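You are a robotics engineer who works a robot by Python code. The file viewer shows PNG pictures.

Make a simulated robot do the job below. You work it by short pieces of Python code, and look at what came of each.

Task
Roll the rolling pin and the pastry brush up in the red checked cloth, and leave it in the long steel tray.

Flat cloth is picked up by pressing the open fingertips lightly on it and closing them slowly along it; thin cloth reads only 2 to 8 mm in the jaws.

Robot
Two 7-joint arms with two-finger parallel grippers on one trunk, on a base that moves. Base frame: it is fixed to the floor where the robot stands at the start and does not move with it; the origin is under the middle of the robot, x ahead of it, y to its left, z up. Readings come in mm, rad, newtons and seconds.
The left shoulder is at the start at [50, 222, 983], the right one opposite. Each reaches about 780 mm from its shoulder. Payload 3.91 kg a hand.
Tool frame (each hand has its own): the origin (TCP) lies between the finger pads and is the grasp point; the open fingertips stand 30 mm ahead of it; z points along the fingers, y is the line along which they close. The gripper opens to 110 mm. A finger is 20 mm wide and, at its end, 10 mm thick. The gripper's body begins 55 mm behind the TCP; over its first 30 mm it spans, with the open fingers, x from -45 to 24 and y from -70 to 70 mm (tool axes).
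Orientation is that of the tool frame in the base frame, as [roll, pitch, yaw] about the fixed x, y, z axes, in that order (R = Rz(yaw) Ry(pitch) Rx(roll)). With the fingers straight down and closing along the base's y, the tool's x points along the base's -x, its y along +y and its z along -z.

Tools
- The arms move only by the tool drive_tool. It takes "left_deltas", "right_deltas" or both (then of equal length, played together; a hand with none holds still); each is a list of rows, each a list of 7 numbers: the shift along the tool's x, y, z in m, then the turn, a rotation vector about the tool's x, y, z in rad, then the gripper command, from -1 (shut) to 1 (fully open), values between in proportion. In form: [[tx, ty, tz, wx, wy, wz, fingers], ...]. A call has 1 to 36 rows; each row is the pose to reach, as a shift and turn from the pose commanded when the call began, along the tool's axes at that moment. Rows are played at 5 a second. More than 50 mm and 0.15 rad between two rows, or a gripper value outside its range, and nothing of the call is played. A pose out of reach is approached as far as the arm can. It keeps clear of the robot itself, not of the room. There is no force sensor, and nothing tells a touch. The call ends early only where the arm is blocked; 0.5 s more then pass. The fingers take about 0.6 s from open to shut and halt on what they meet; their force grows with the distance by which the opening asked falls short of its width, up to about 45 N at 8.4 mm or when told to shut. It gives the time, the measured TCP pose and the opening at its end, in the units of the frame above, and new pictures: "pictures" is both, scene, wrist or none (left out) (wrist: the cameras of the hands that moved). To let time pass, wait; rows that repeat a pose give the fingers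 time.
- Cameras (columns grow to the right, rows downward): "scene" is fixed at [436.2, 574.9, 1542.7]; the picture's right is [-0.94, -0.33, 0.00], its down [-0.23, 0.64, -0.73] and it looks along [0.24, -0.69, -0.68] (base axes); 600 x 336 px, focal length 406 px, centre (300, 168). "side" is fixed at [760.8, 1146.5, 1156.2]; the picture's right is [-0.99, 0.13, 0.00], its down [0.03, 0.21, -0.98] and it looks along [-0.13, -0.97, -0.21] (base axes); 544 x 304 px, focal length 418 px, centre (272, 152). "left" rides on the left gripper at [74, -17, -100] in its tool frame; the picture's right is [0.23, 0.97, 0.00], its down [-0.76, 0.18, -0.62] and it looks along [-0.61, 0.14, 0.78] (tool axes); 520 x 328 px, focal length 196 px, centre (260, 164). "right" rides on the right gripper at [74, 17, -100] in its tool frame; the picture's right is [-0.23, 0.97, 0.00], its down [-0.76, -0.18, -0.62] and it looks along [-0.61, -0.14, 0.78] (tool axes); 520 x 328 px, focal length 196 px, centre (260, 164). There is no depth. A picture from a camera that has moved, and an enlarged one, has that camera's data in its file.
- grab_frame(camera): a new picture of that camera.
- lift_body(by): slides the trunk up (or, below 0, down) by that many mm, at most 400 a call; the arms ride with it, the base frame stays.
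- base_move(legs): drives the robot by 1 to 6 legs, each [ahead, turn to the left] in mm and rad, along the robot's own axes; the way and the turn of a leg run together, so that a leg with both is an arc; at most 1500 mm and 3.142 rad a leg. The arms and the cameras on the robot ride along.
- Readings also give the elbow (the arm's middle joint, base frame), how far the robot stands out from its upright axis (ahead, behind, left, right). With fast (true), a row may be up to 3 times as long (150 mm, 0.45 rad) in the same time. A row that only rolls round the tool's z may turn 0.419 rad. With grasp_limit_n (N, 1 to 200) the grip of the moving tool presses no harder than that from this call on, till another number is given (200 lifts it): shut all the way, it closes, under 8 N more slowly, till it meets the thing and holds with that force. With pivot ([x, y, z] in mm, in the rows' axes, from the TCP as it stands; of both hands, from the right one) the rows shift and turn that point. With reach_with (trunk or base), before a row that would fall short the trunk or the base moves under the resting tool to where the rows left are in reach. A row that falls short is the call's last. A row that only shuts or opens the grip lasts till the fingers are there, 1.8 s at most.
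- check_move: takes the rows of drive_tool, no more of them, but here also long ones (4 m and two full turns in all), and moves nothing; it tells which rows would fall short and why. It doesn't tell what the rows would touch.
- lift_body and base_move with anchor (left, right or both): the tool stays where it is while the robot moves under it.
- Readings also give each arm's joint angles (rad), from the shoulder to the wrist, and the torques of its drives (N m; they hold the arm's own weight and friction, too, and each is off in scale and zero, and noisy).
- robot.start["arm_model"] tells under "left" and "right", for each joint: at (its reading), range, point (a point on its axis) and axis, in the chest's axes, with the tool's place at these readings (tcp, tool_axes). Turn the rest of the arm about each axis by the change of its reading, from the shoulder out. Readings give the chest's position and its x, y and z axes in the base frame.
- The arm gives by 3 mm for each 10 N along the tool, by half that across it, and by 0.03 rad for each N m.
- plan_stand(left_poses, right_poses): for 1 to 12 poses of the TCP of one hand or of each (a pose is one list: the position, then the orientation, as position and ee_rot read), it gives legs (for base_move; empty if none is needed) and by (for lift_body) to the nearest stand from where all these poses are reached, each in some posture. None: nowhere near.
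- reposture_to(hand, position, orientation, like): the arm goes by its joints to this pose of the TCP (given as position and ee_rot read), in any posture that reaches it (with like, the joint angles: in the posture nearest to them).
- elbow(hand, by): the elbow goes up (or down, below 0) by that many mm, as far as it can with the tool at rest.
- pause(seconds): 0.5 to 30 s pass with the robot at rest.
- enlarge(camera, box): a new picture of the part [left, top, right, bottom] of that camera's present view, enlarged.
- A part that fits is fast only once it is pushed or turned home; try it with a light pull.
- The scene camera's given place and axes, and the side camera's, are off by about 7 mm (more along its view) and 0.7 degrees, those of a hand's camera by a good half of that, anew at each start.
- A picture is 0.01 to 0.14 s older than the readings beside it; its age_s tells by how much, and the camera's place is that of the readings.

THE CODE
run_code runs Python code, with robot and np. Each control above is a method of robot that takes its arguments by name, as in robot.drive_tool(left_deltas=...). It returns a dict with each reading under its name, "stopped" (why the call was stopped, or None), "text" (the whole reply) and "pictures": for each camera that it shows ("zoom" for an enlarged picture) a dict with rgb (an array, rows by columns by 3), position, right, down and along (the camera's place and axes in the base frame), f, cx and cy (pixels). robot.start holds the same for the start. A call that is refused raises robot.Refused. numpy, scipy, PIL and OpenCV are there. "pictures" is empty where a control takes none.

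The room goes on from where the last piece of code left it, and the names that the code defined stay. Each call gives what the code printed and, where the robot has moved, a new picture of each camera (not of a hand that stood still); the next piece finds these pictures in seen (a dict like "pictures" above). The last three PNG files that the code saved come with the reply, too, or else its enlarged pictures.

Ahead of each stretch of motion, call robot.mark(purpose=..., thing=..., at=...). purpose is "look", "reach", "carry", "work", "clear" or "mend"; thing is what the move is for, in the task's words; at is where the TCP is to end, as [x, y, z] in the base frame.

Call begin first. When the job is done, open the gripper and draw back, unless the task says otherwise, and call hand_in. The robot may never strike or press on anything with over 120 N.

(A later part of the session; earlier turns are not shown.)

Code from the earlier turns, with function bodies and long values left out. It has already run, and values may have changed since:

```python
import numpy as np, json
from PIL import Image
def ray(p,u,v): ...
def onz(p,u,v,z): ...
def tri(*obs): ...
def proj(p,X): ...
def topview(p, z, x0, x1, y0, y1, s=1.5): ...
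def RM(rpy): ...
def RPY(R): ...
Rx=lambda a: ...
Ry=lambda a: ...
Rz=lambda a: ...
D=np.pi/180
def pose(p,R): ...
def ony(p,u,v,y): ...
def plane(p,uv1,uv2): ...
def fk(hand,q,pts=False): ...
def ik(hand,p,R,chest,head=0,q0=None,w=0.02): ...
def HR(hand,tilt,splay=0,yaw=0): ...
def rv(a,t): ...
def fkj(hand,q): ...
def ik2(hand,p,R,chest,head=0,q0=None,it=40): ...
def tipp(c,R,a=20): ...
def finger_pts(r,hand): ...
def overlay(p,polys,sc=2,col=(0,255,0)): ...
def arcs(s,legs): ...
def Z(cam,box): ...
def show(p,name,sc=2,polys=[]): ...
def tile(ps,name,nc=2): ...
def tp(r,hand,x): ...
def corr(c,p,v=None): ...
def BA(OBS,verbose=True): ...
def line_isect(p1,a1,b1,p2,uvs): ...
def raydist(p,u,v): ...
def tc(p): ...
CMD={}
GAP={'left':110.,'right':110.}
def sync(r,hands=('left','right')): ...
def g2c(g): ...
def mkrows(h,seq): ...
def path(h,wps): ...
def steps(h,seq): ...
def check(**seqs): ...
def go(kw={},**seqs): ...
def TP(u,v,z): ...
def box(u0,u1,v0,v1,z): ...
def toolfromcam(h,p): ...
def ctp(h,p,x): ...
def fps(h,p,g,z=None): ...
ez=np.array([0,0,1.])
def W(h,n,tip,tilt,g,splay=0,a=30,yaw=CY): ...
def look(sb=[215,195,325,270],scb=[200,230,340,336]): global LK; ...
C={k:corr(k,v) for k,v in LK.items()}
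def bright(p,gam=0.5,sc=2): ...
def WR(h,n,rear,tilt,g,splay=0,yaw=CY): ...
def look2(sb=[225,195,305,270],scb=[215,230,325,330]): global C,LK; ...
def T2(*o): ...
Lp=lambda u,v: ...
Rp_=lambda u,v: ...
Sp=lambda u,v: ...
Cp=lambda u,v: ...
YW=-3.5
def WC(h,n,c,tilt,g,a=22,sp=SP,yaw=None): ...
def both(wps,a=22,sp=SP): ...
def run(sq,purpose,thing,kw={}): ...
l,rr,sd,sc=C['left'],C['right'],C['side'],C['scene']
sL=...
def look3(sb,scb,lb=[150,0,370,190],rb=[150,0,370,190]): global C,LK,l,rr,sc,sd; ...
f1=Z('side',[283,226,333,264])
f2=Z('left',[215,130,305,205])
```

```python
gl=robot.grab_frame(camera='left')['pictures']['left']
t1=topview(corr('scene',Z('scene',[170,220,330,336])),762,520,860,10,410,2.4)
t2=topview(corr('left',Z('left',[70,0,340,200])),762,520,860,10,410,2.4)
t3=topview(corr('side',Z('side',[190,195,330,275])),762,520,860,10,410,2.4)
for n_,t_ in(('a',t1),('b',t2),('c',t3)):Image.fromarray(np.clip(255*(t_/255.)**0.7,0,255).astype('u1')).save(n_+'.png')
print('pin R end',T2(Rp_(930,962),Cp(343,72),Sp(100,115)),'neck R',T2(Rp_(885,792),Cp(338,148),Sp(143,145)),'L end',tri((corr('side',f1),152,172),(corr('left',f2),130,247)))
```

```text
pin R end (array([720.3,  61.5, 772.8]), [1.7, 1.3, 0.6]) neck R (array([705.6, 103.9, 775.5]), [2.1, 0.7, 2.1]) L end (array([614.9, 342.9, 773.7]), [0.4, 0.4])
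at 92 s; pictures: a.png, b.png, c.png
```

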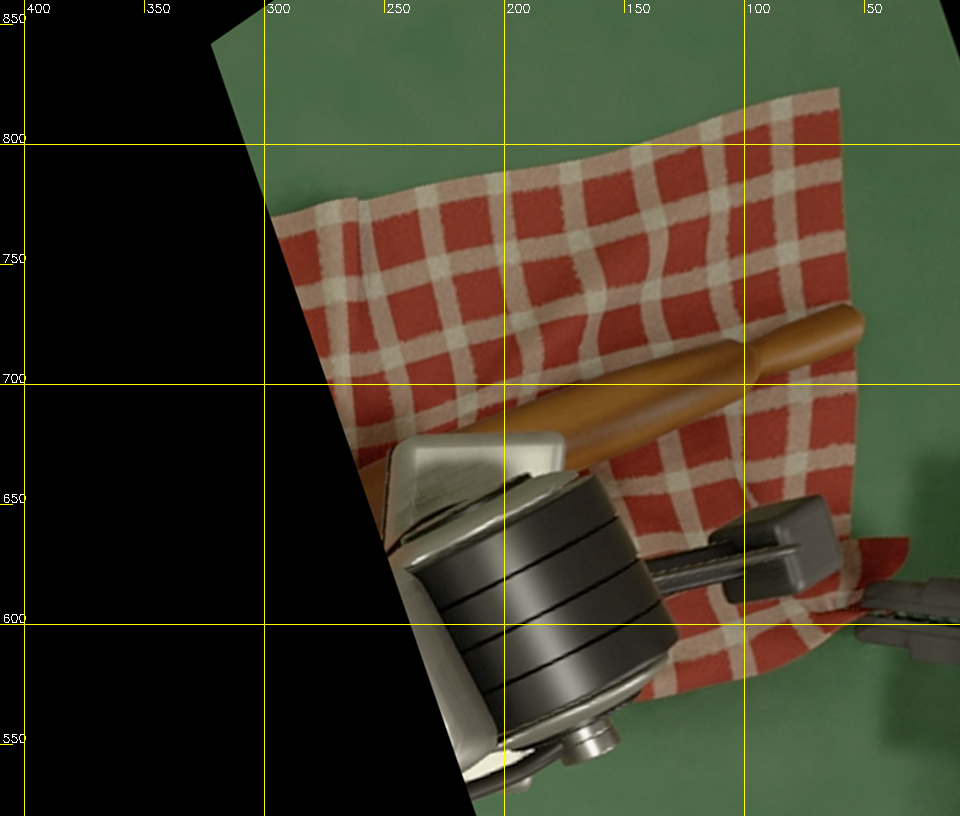

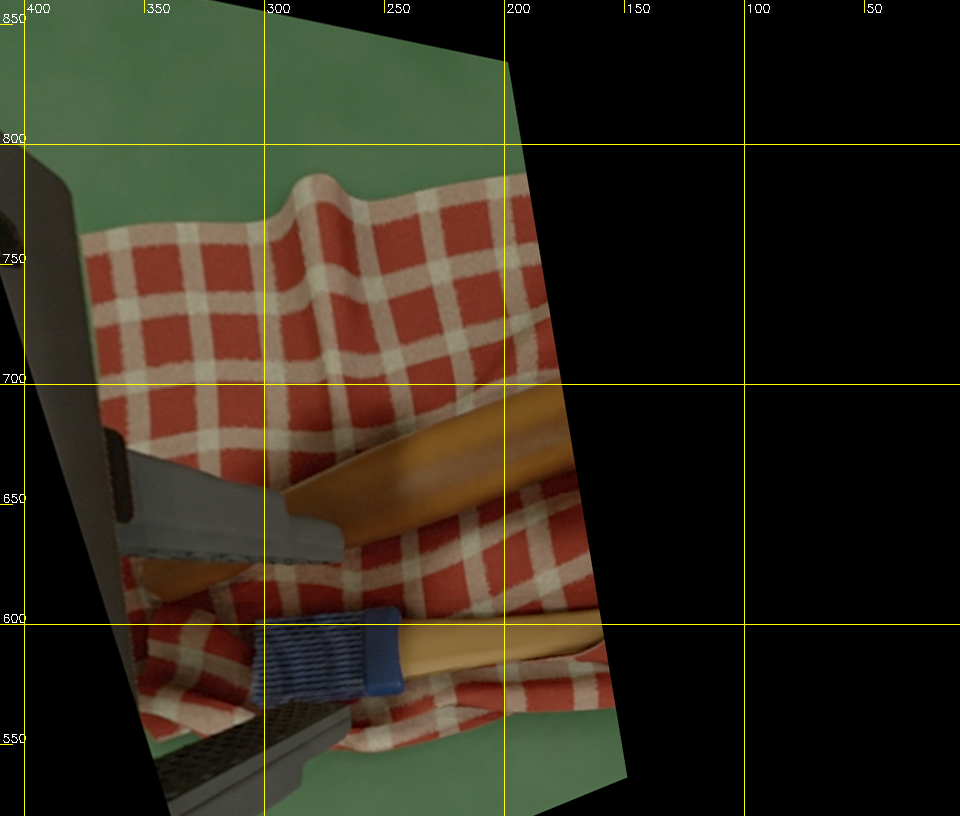

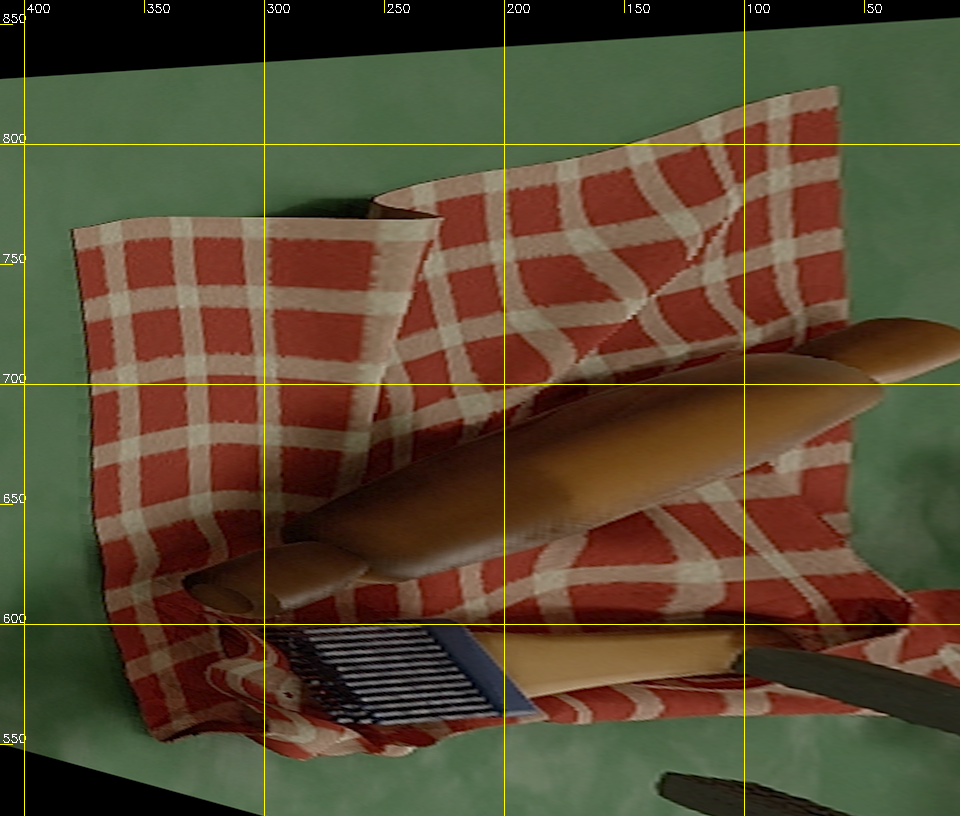

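```python
sL=path('left',[W('left',7,[660,209,820],-2,50,3,30,18),W('left',6,[667.6,202.2,768.5],0,50,0,30,20.5)]);sL+=[(sL[-1][0],sL[-1][1],0)]
r27=run({'left':sL},'mend','rolling pin',dict(grasp_limit_n=25))
look3([215,190,330,275],[195,230,345,336])
```

```text
[(14, np.float64(19.8), np.float64(0.09))] every row is in reach
left at [668.8 202.4 798.4] err [-0.4 -0.2  0. ] rot err [-0.    -0.003  0.003] gap 31.1 q [1.904, 0.536, -1.958, 1.857, -1.351, 1.292, -0.063] tq [11.6, -0.33, 4.33, -1.27, 0.05, -0.03, 0.06]
t 96.5 chest [264.6, 64.3, 982.5] stopped None
at 97 s; pictures: scene, left, side, a.png, b.png, c.png
```

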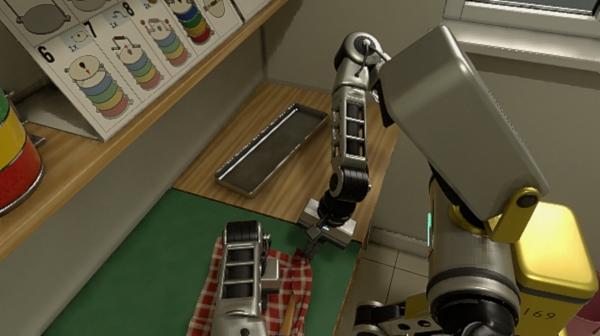

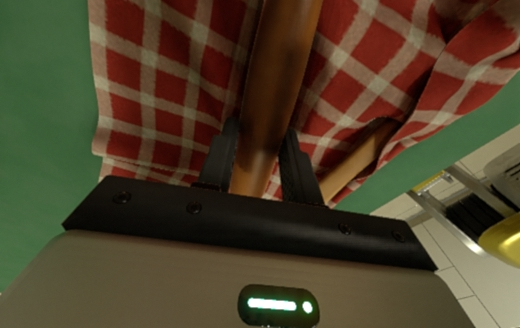

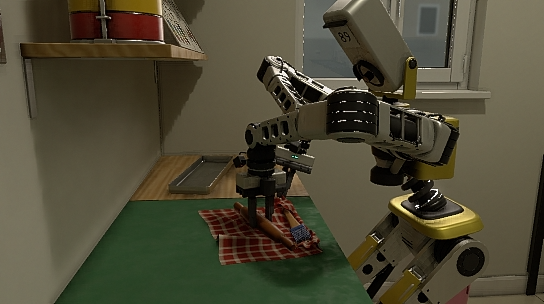

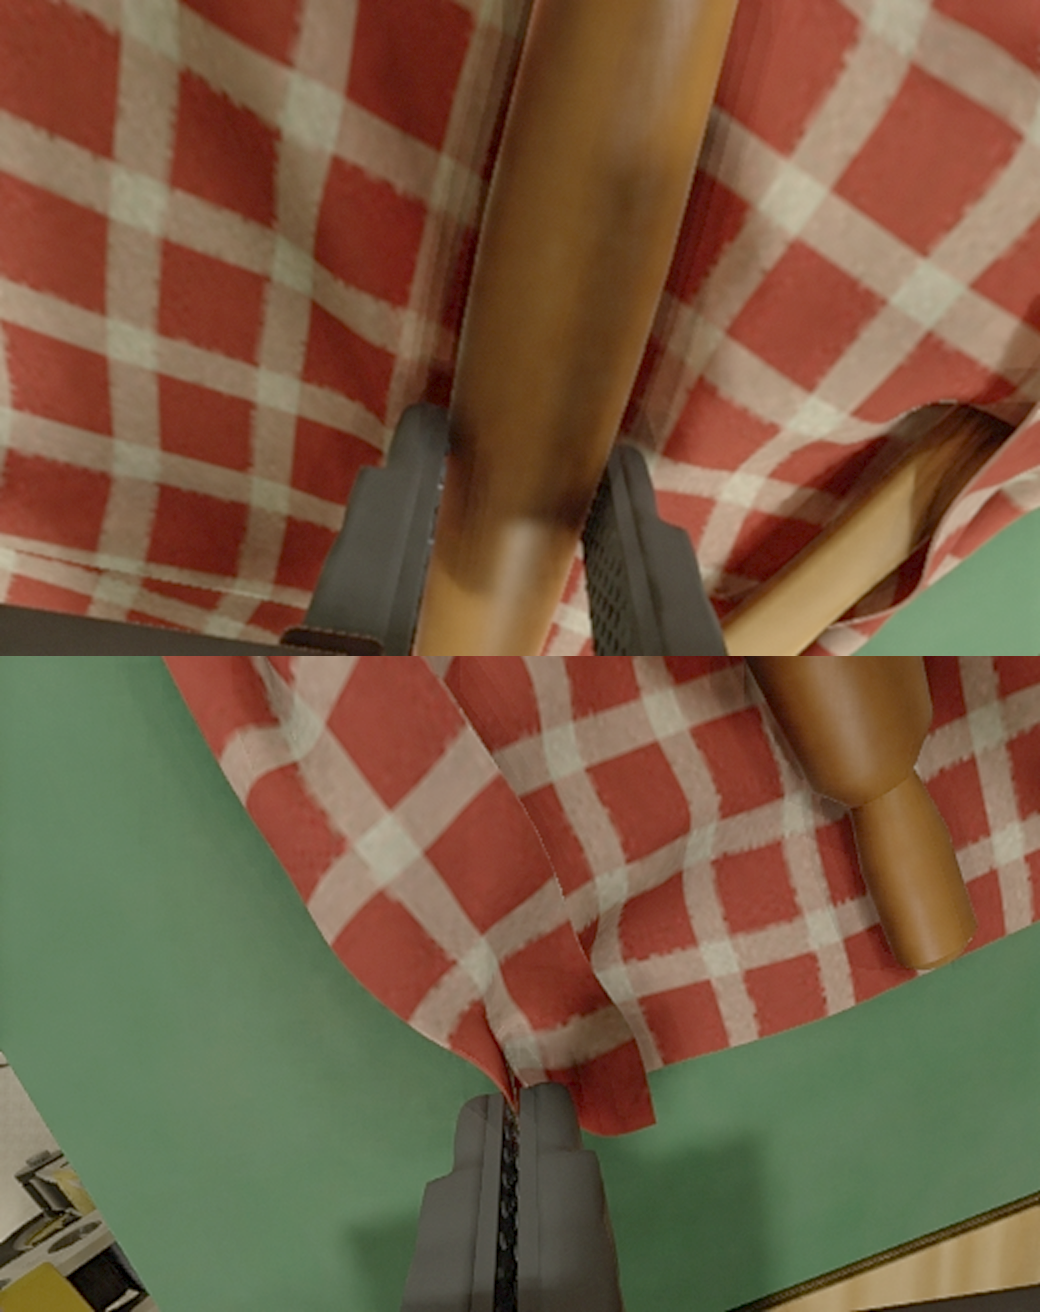

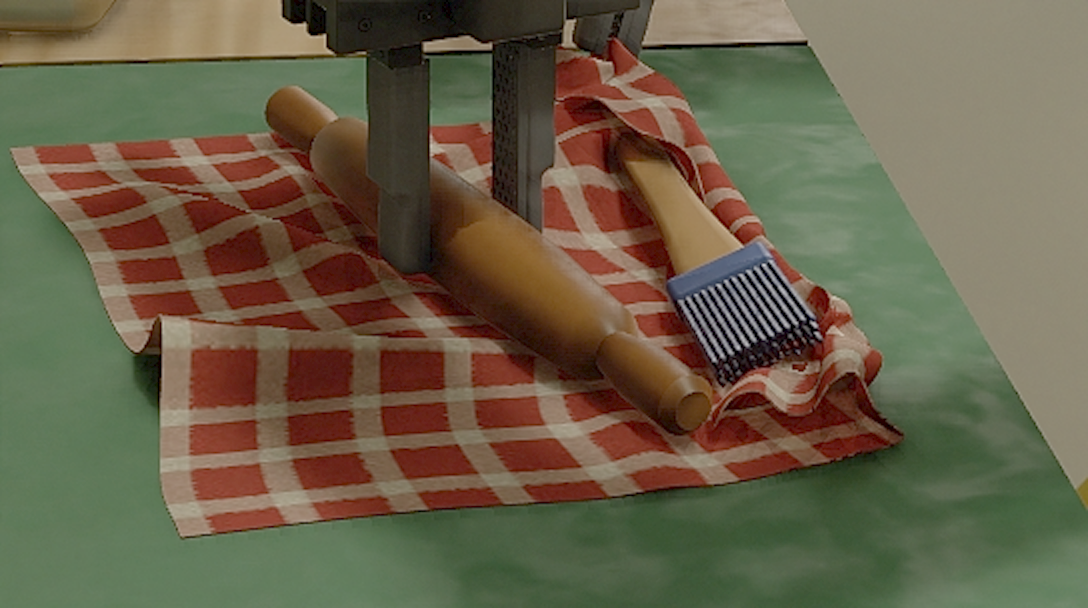

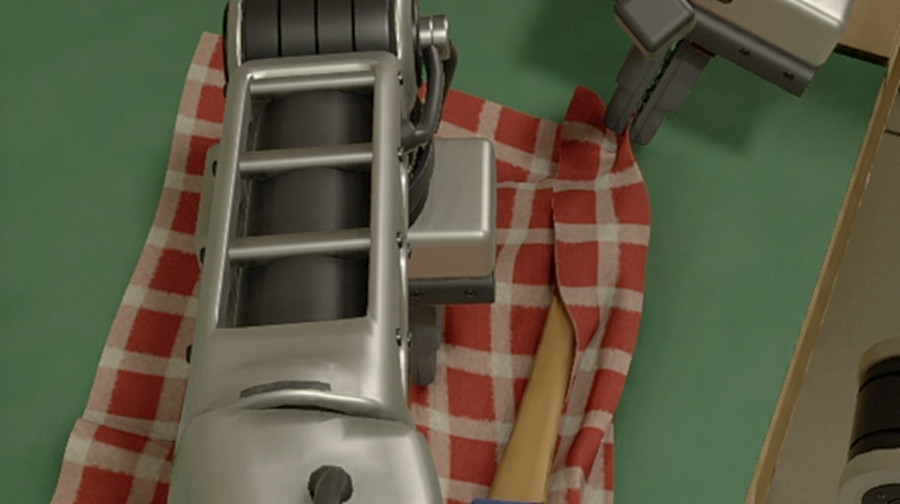

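```python
sL=path('left',[W('left',3,[666,203,779],0,0,0,30,19),W('left',3,[656,210,778],0,0,0,30,11.5),W('left',3,[653,212,769],0,0,0,30,10)])
r28=run({'left':sL},'mend','rolling pin')
p0,R0l=CMD['left']
r=go(left=[(p0,R0l,44)])
sL=path('left',[W('left',4,[650,214,806],0,46,0,30,10),W('left',7,[595,249,808],12,48,8,30,5)])
r29=run({'left':sL},'mend','pastry brush')
look3([215,190,330,275],[195,230,345,336])
```

```text
[(9, np.float64(5.2), np.float64(0.057))] every row is in reach
left at [653.7 212.6 797.2] err [-0.9  0.2 -1.7] rot err [-0.001 -0.001  0.002] gap 31.1 q [1.911, 0.588, -1.965, 1.93, -1.372, 1.29, -0.225] tq [11.76, -0.43, 4.68, -1.53, 0.11, 0.06, 0.06]
t 98.7 chest [265.2, 64.1, 985.9] stopped None
left at [653.9 212.6 797.3] err [-0.7  0.2 -1.6] rot err [-0.001 -0.003  0.002] gap 44.3 q [1.911, 0.588, -1.963, 1.929, -1.372, 1.29, -0.225] tq [11.13, -0.59, 4.49, -1.0, 0.05, -0.01, 0.09]
t 99.3 chest [265.2, 64.1, 985.9] stopped None
[(11, np.float64(13.1), np.float64(0.056))] every row is in reach
left at [601.3 253.1 836.6] err [-1.1 -1.  -0.4] rot err [ 0.     0.001 -0.003] gap 47.1 q [1.927, 0.855, -1.871, 2.021, -1.124, 1.417, -0.475] tq [9.38, -2.02, 4.54, -1.3, 0.28, 0.04, 0.02]
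t 101.8 chest [265.2, 64.1, 985.8] stopped None
at 102 s; pictures: scene, left, side, a.png, b.png, c.png
```

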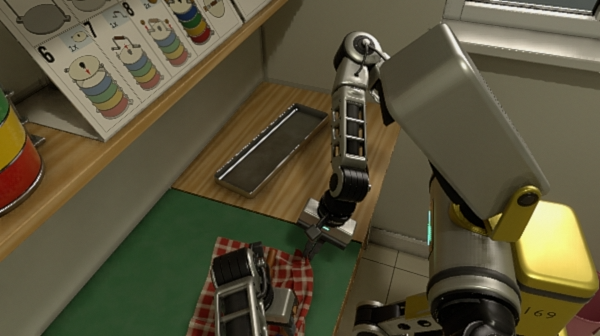

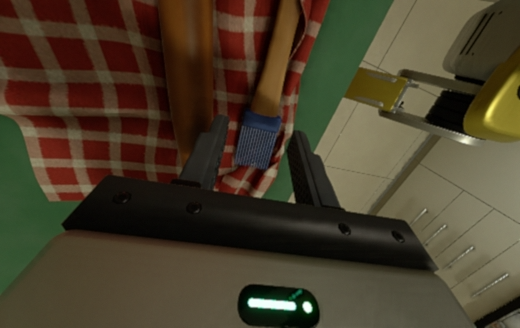

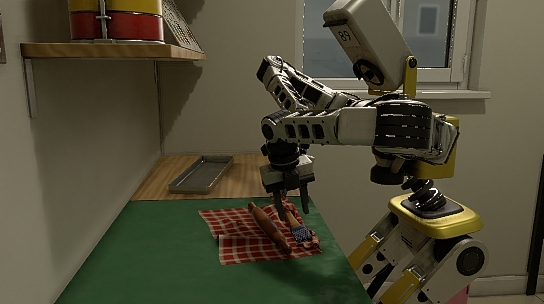

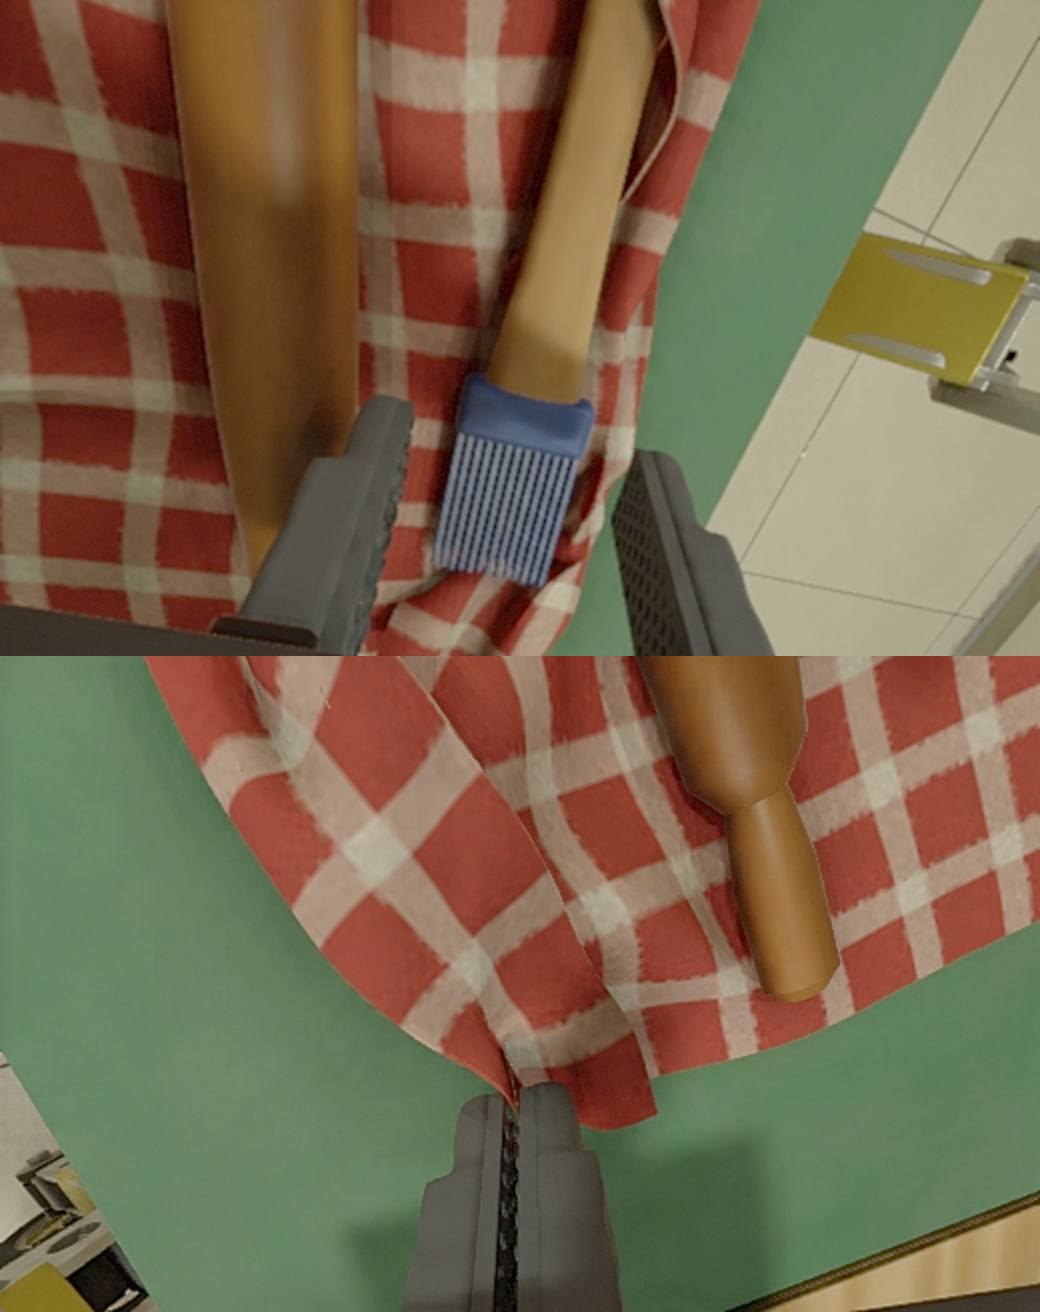

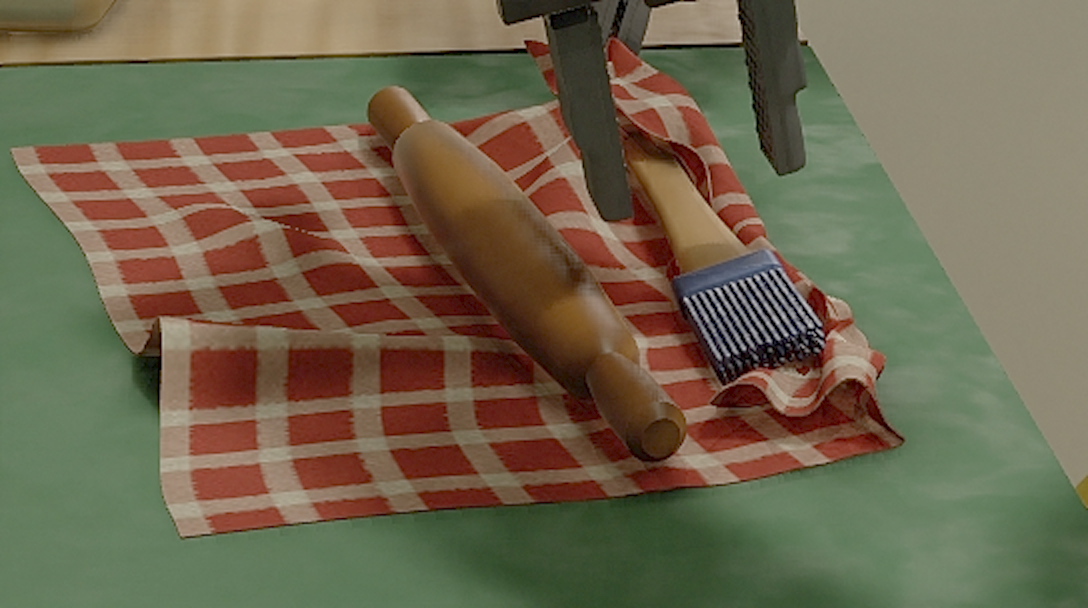

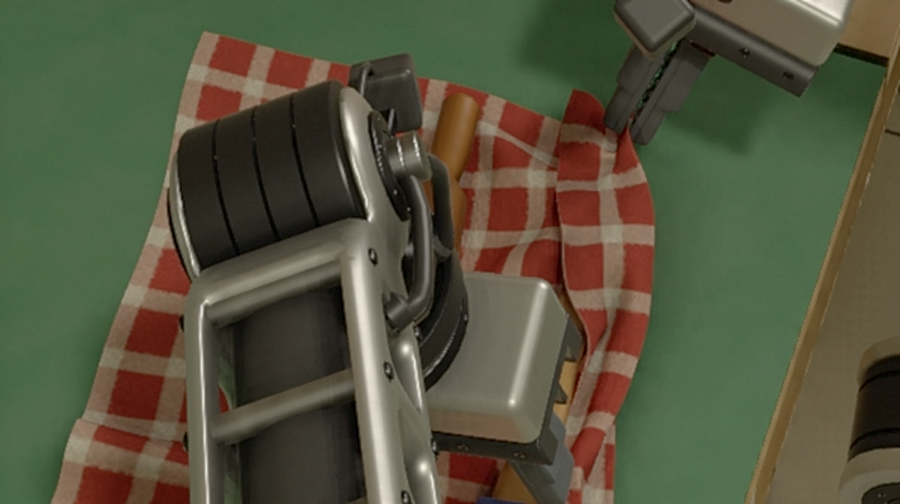

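```python
a_=T2(Lp(472,378),Sp(673,280));b_=T2(Lp(588,402),Sp(768,251));print(a_,b_)
print(T2(Lp(435,566),Sp(722,378)),T2(Lp(543,585),Sp(822,338)))
fc=(a_[0]+b_[0])/2+[-2.5,8,-5];print(fc)
tipc=fc+[-0.5,0,-2.5]
sL=path('left',[W('left',6,tipc,10,44,8,30,5)]);sL+=[(sL[-1][0],sL[-1][1],0)]
r30=run({'left':sL},'mend','pastry brush',dict(grasp_limit_n=30))
look3([250,190,340,270],[215,230,345,336])
```

```text
(array([601.8, 241.7, 772.6]), [1.2, 1.2]) (array([570.8, 238.9, 779.7]), [0.1, 0.1])
(array([596.4, 302.8, 765.7]), [1.9, 1.9]) (array([564.2, 298.2, 775.5]), [2.0, 2.0])
[583.8  248.3  771.15]
[(7, np.float64(9.9), np.float64(0.008))] every row is in reach
left at [589.2 252.1 798.1] err [-0.5 -1.2  0.3] rot err [ 0.004  0.001 -0.001] gap 35.4 q [1.894, 0.873, -1.948, 2.105, -1.234, 1.304, -0.429] tq [9.33, -1.45, 4.3, -0.48, 0.2, -0.05, 0.03]
t 104.2 chest [264.9, 64.9, 982.7] stopped None
at 104 s; pictures: scene, left, side, a.png, b.png, c.png
```

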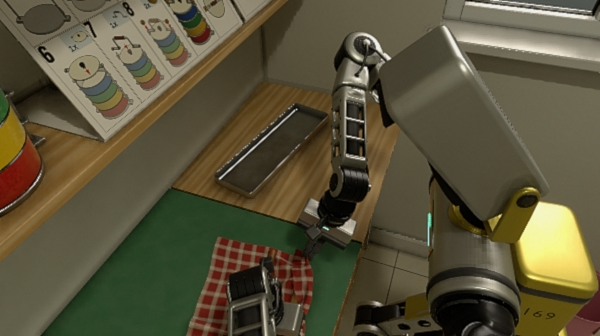

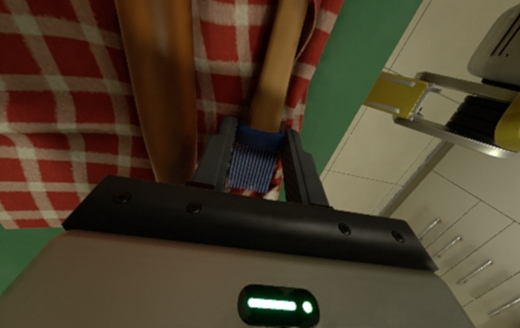

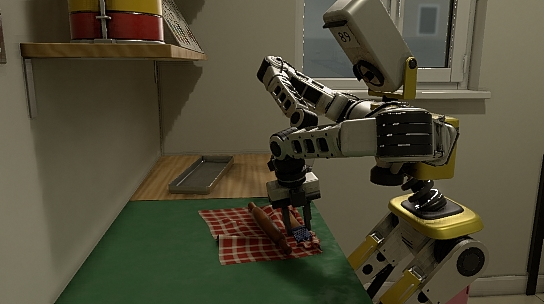

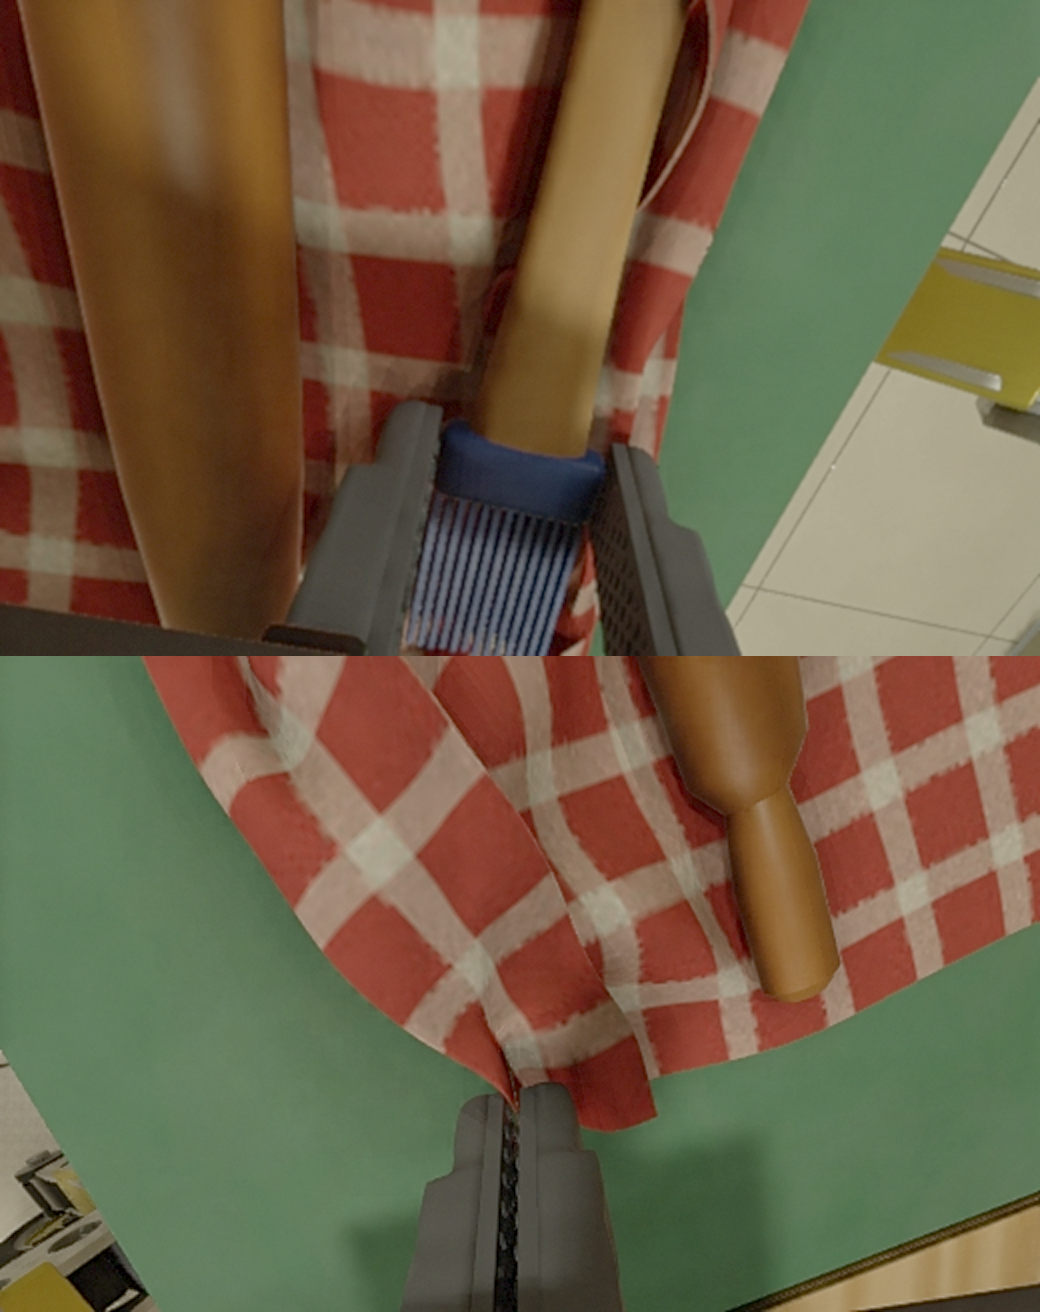

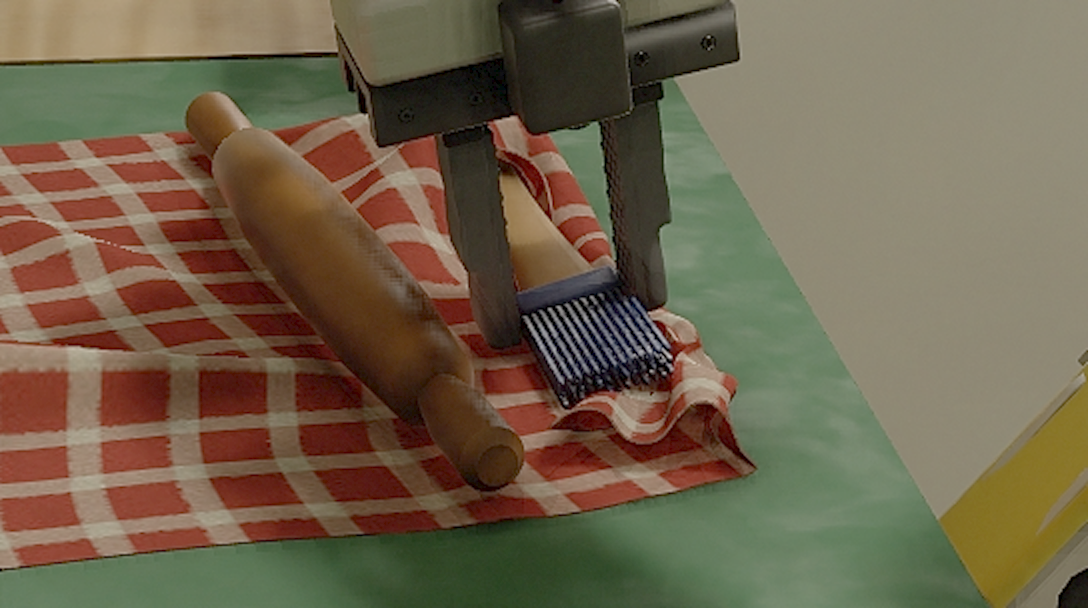

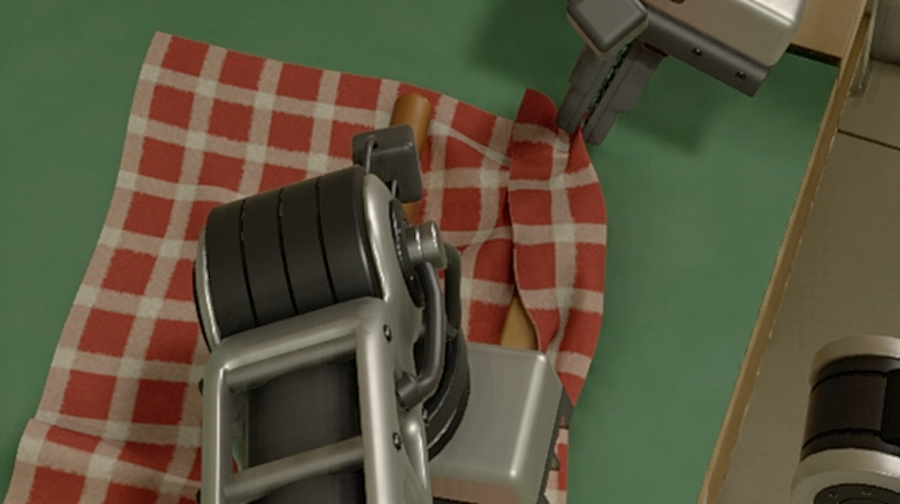

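```python
dv=np.array([-np.sin(5*D),np.cos(5*D),0])
sL=path('left',[W('left',3,tipc+dv*6+ez*16,10,0,8,30,5),W('left',8,tipc+dv*50+ez*20,10,0,8,30,5)])
r31=run({'left':sL},'mend','pastry brush')
look3([250,180,340,270],[215,230,345,336])
```

```text
[(11, np.float64(7.8), np.float64(0.0))] every row is in reach
left at [585.2 302.5 816. ] err [-0.1 -0.6 -1.8] rot err [ 0.002  0.001 -0.001] gap 35.4 q [1.937, 1.044, -1.929, 2.112, -1.21, 1.421, -0.562] tq [9.1, -1.83, 4.17, -0.19, 0.17, -0.07, 0.05]
t 106.8 chest [264.9, 64.9, 982.7] stopped None
at 107 s; pictures: scene, left, side, a.png, b.png, c.png
```

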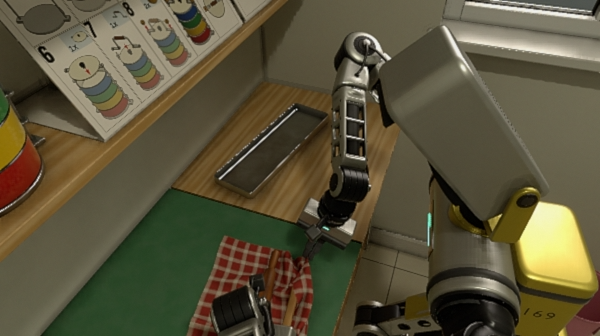

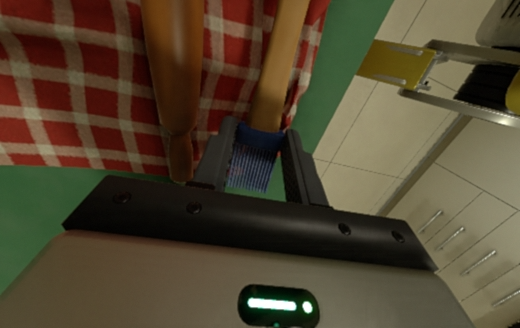

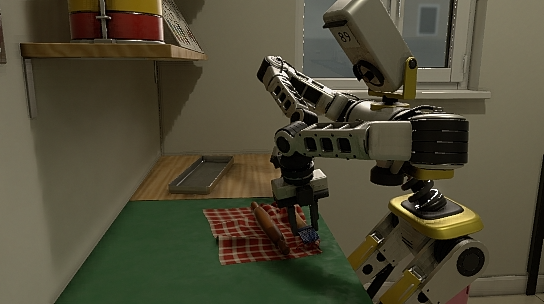

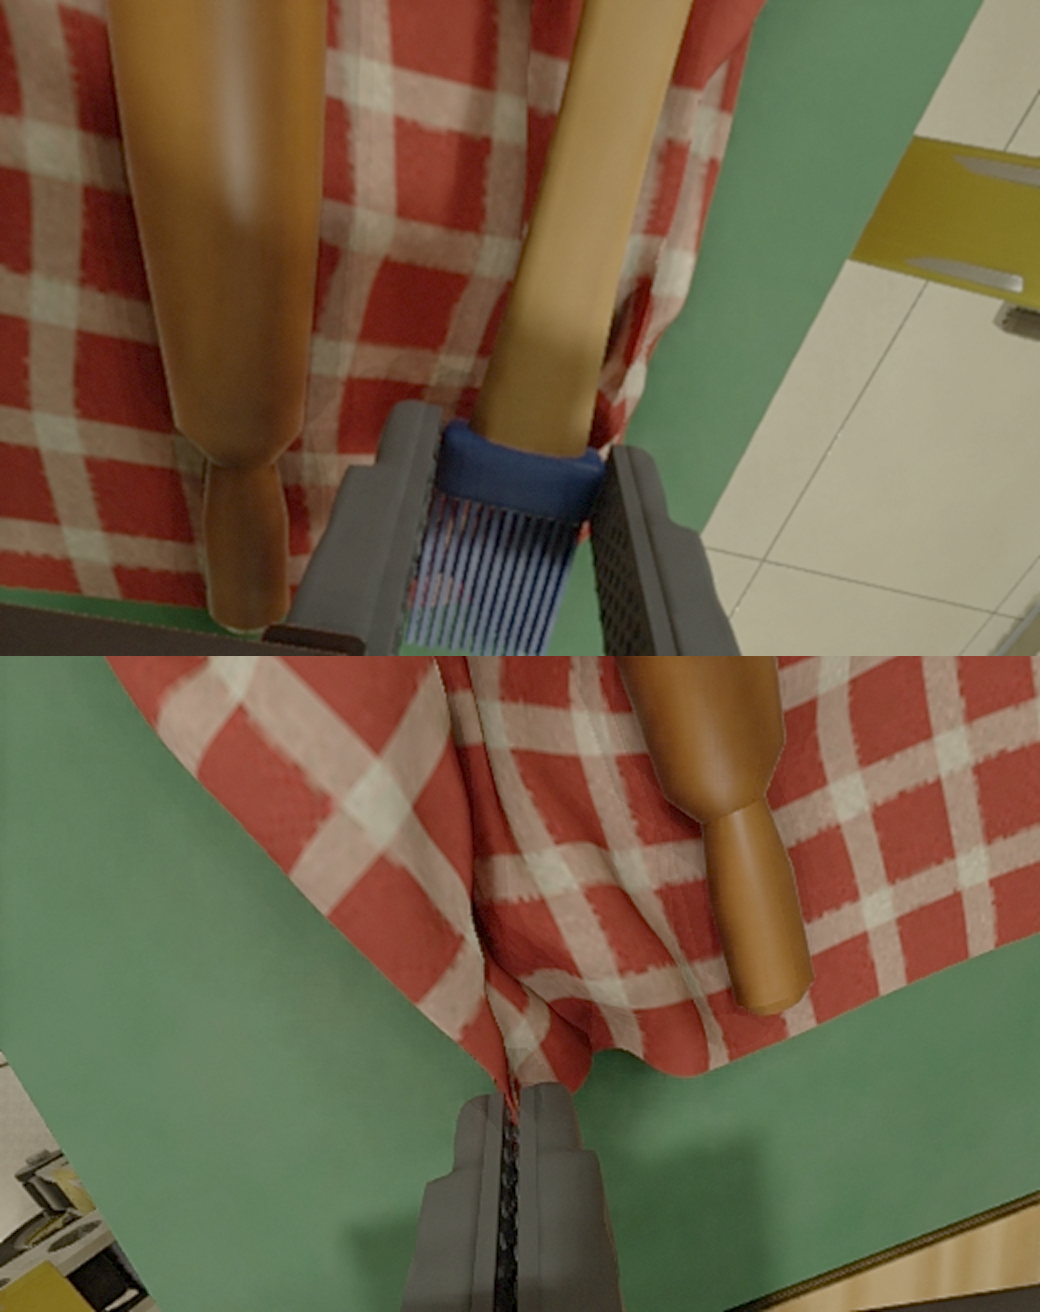

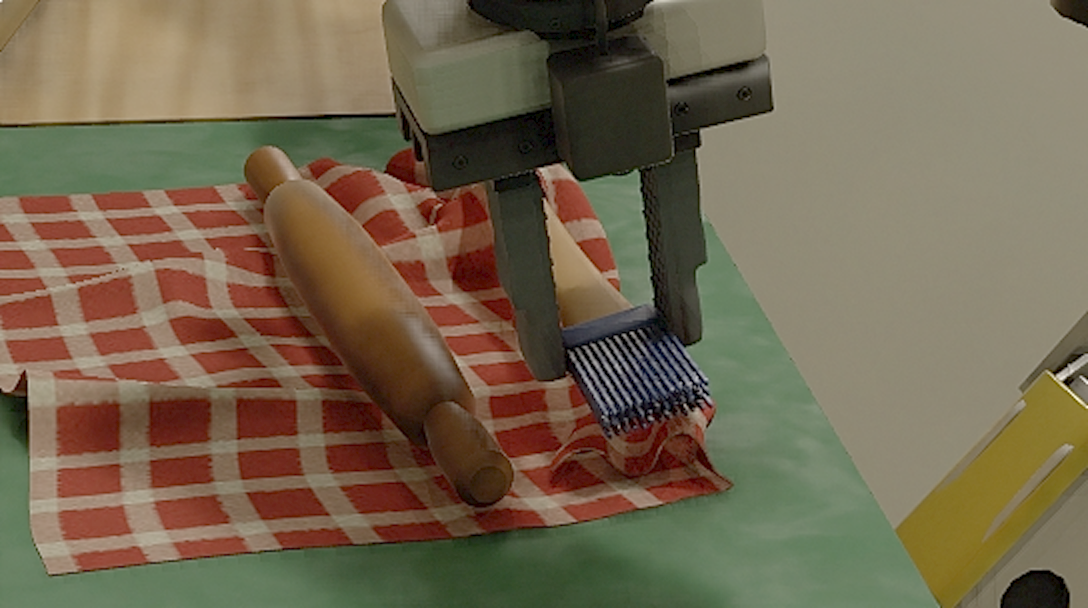

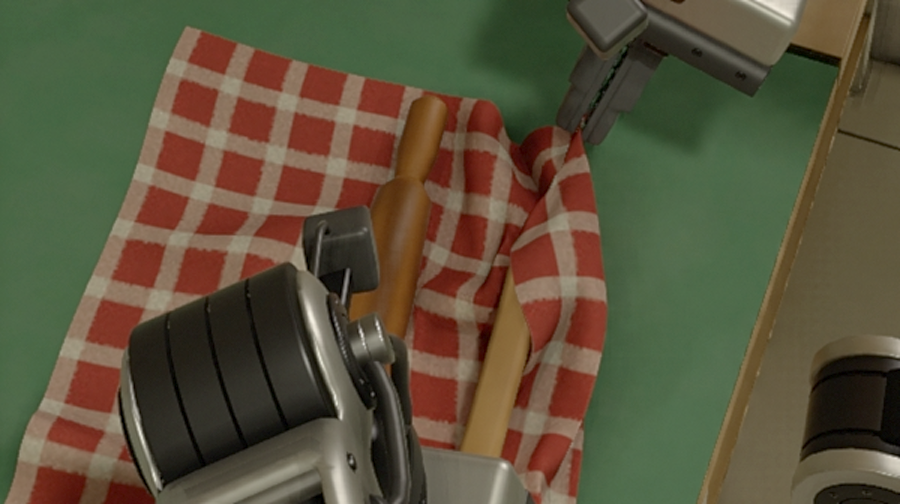

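```python
look3([215,190,330,275],[195,230,345,336])
print(CMD, GAP)
import inspect
```

```text
{'left': (array([585.31743759, 303.11865452, 817.80671015]), array([[ 0.11038274, -0.98106026, -0.15917416],
       [-0.98439349, -0.08583165, -0.15363065],
       [ 0.13705875,  0.17364818, -0.97522367]])), 'right': (array([590.36018939,  56.87743514, 816.69823492]), array([[-0.0123737 ,  0.95022228,  0.31132702],
       [ 0.98619097, -0.03982611,  0.16075216],
       [ 0.16514923,  0.30901699, -0.93660783]]))} {'left': np.float64(0.0), 'right': np.float64(0.0)}
at 107 s; pictures: a.png, b.png, c.png
```

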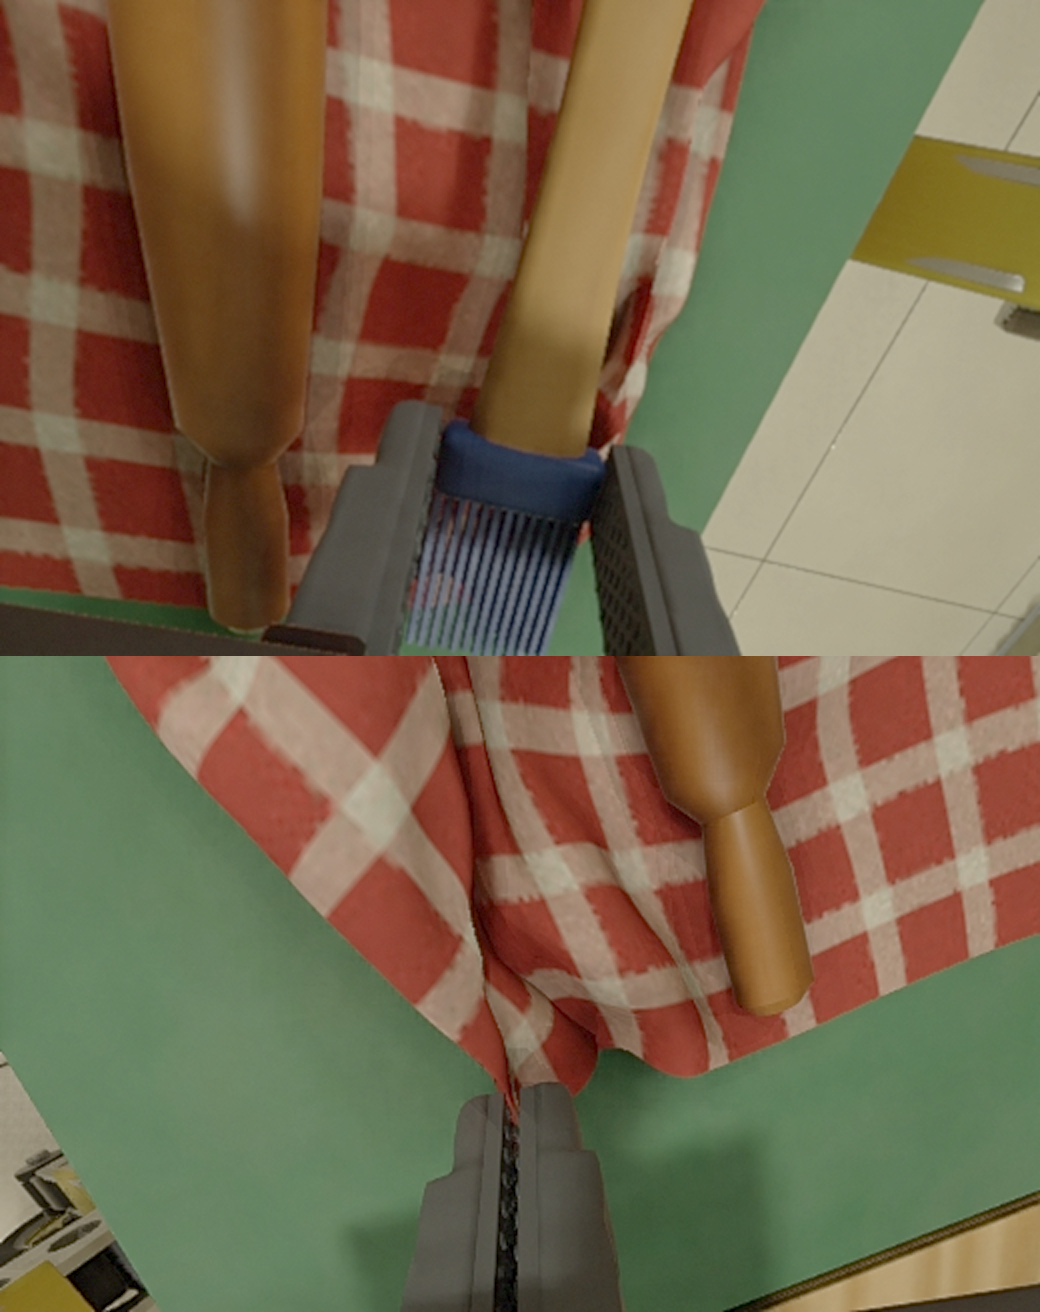

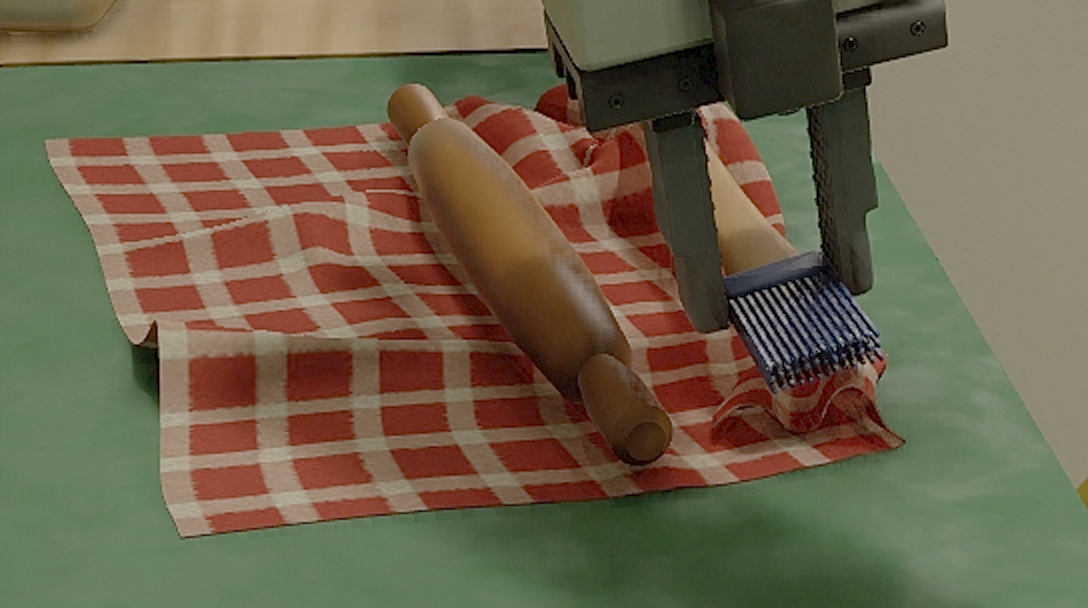

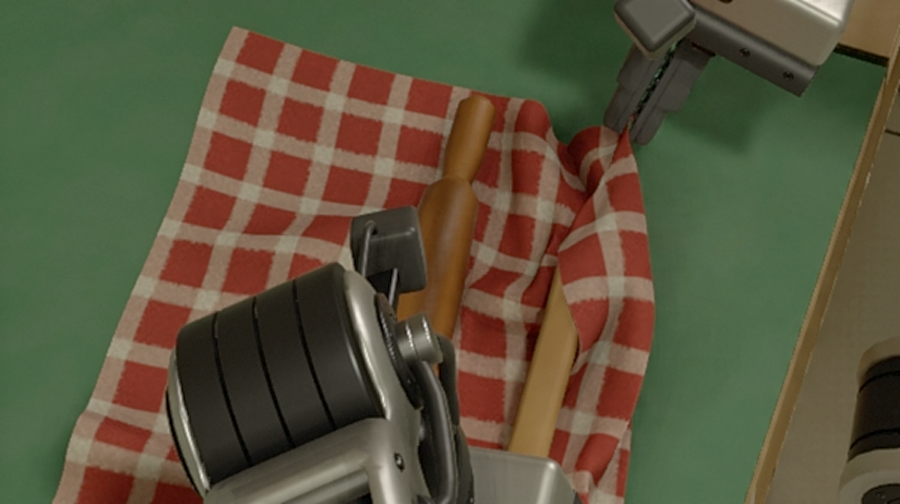

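```python
a=Z('left',[0,0,520,328]);b=Z('right',[0,0,520,328]);c=Z('scene',[265,255,320,320]);d=Z('side',[265,195,310,240])
Image.fromarray(np.vstack([bright(a,0.6),bright(b,0.6)])).save('a.png');Image.fromarray(bright(c,0.7,1.5)).save('b.png');Image.fromarray(bright(d,0.55)).save('c.png')
print(dv,tipc)
```

```text
[-0.08715574  0.9961947   0.        ] [583.3  248.3  768.65]
at 107 s; pictures: a.png, b.png, c.png
```

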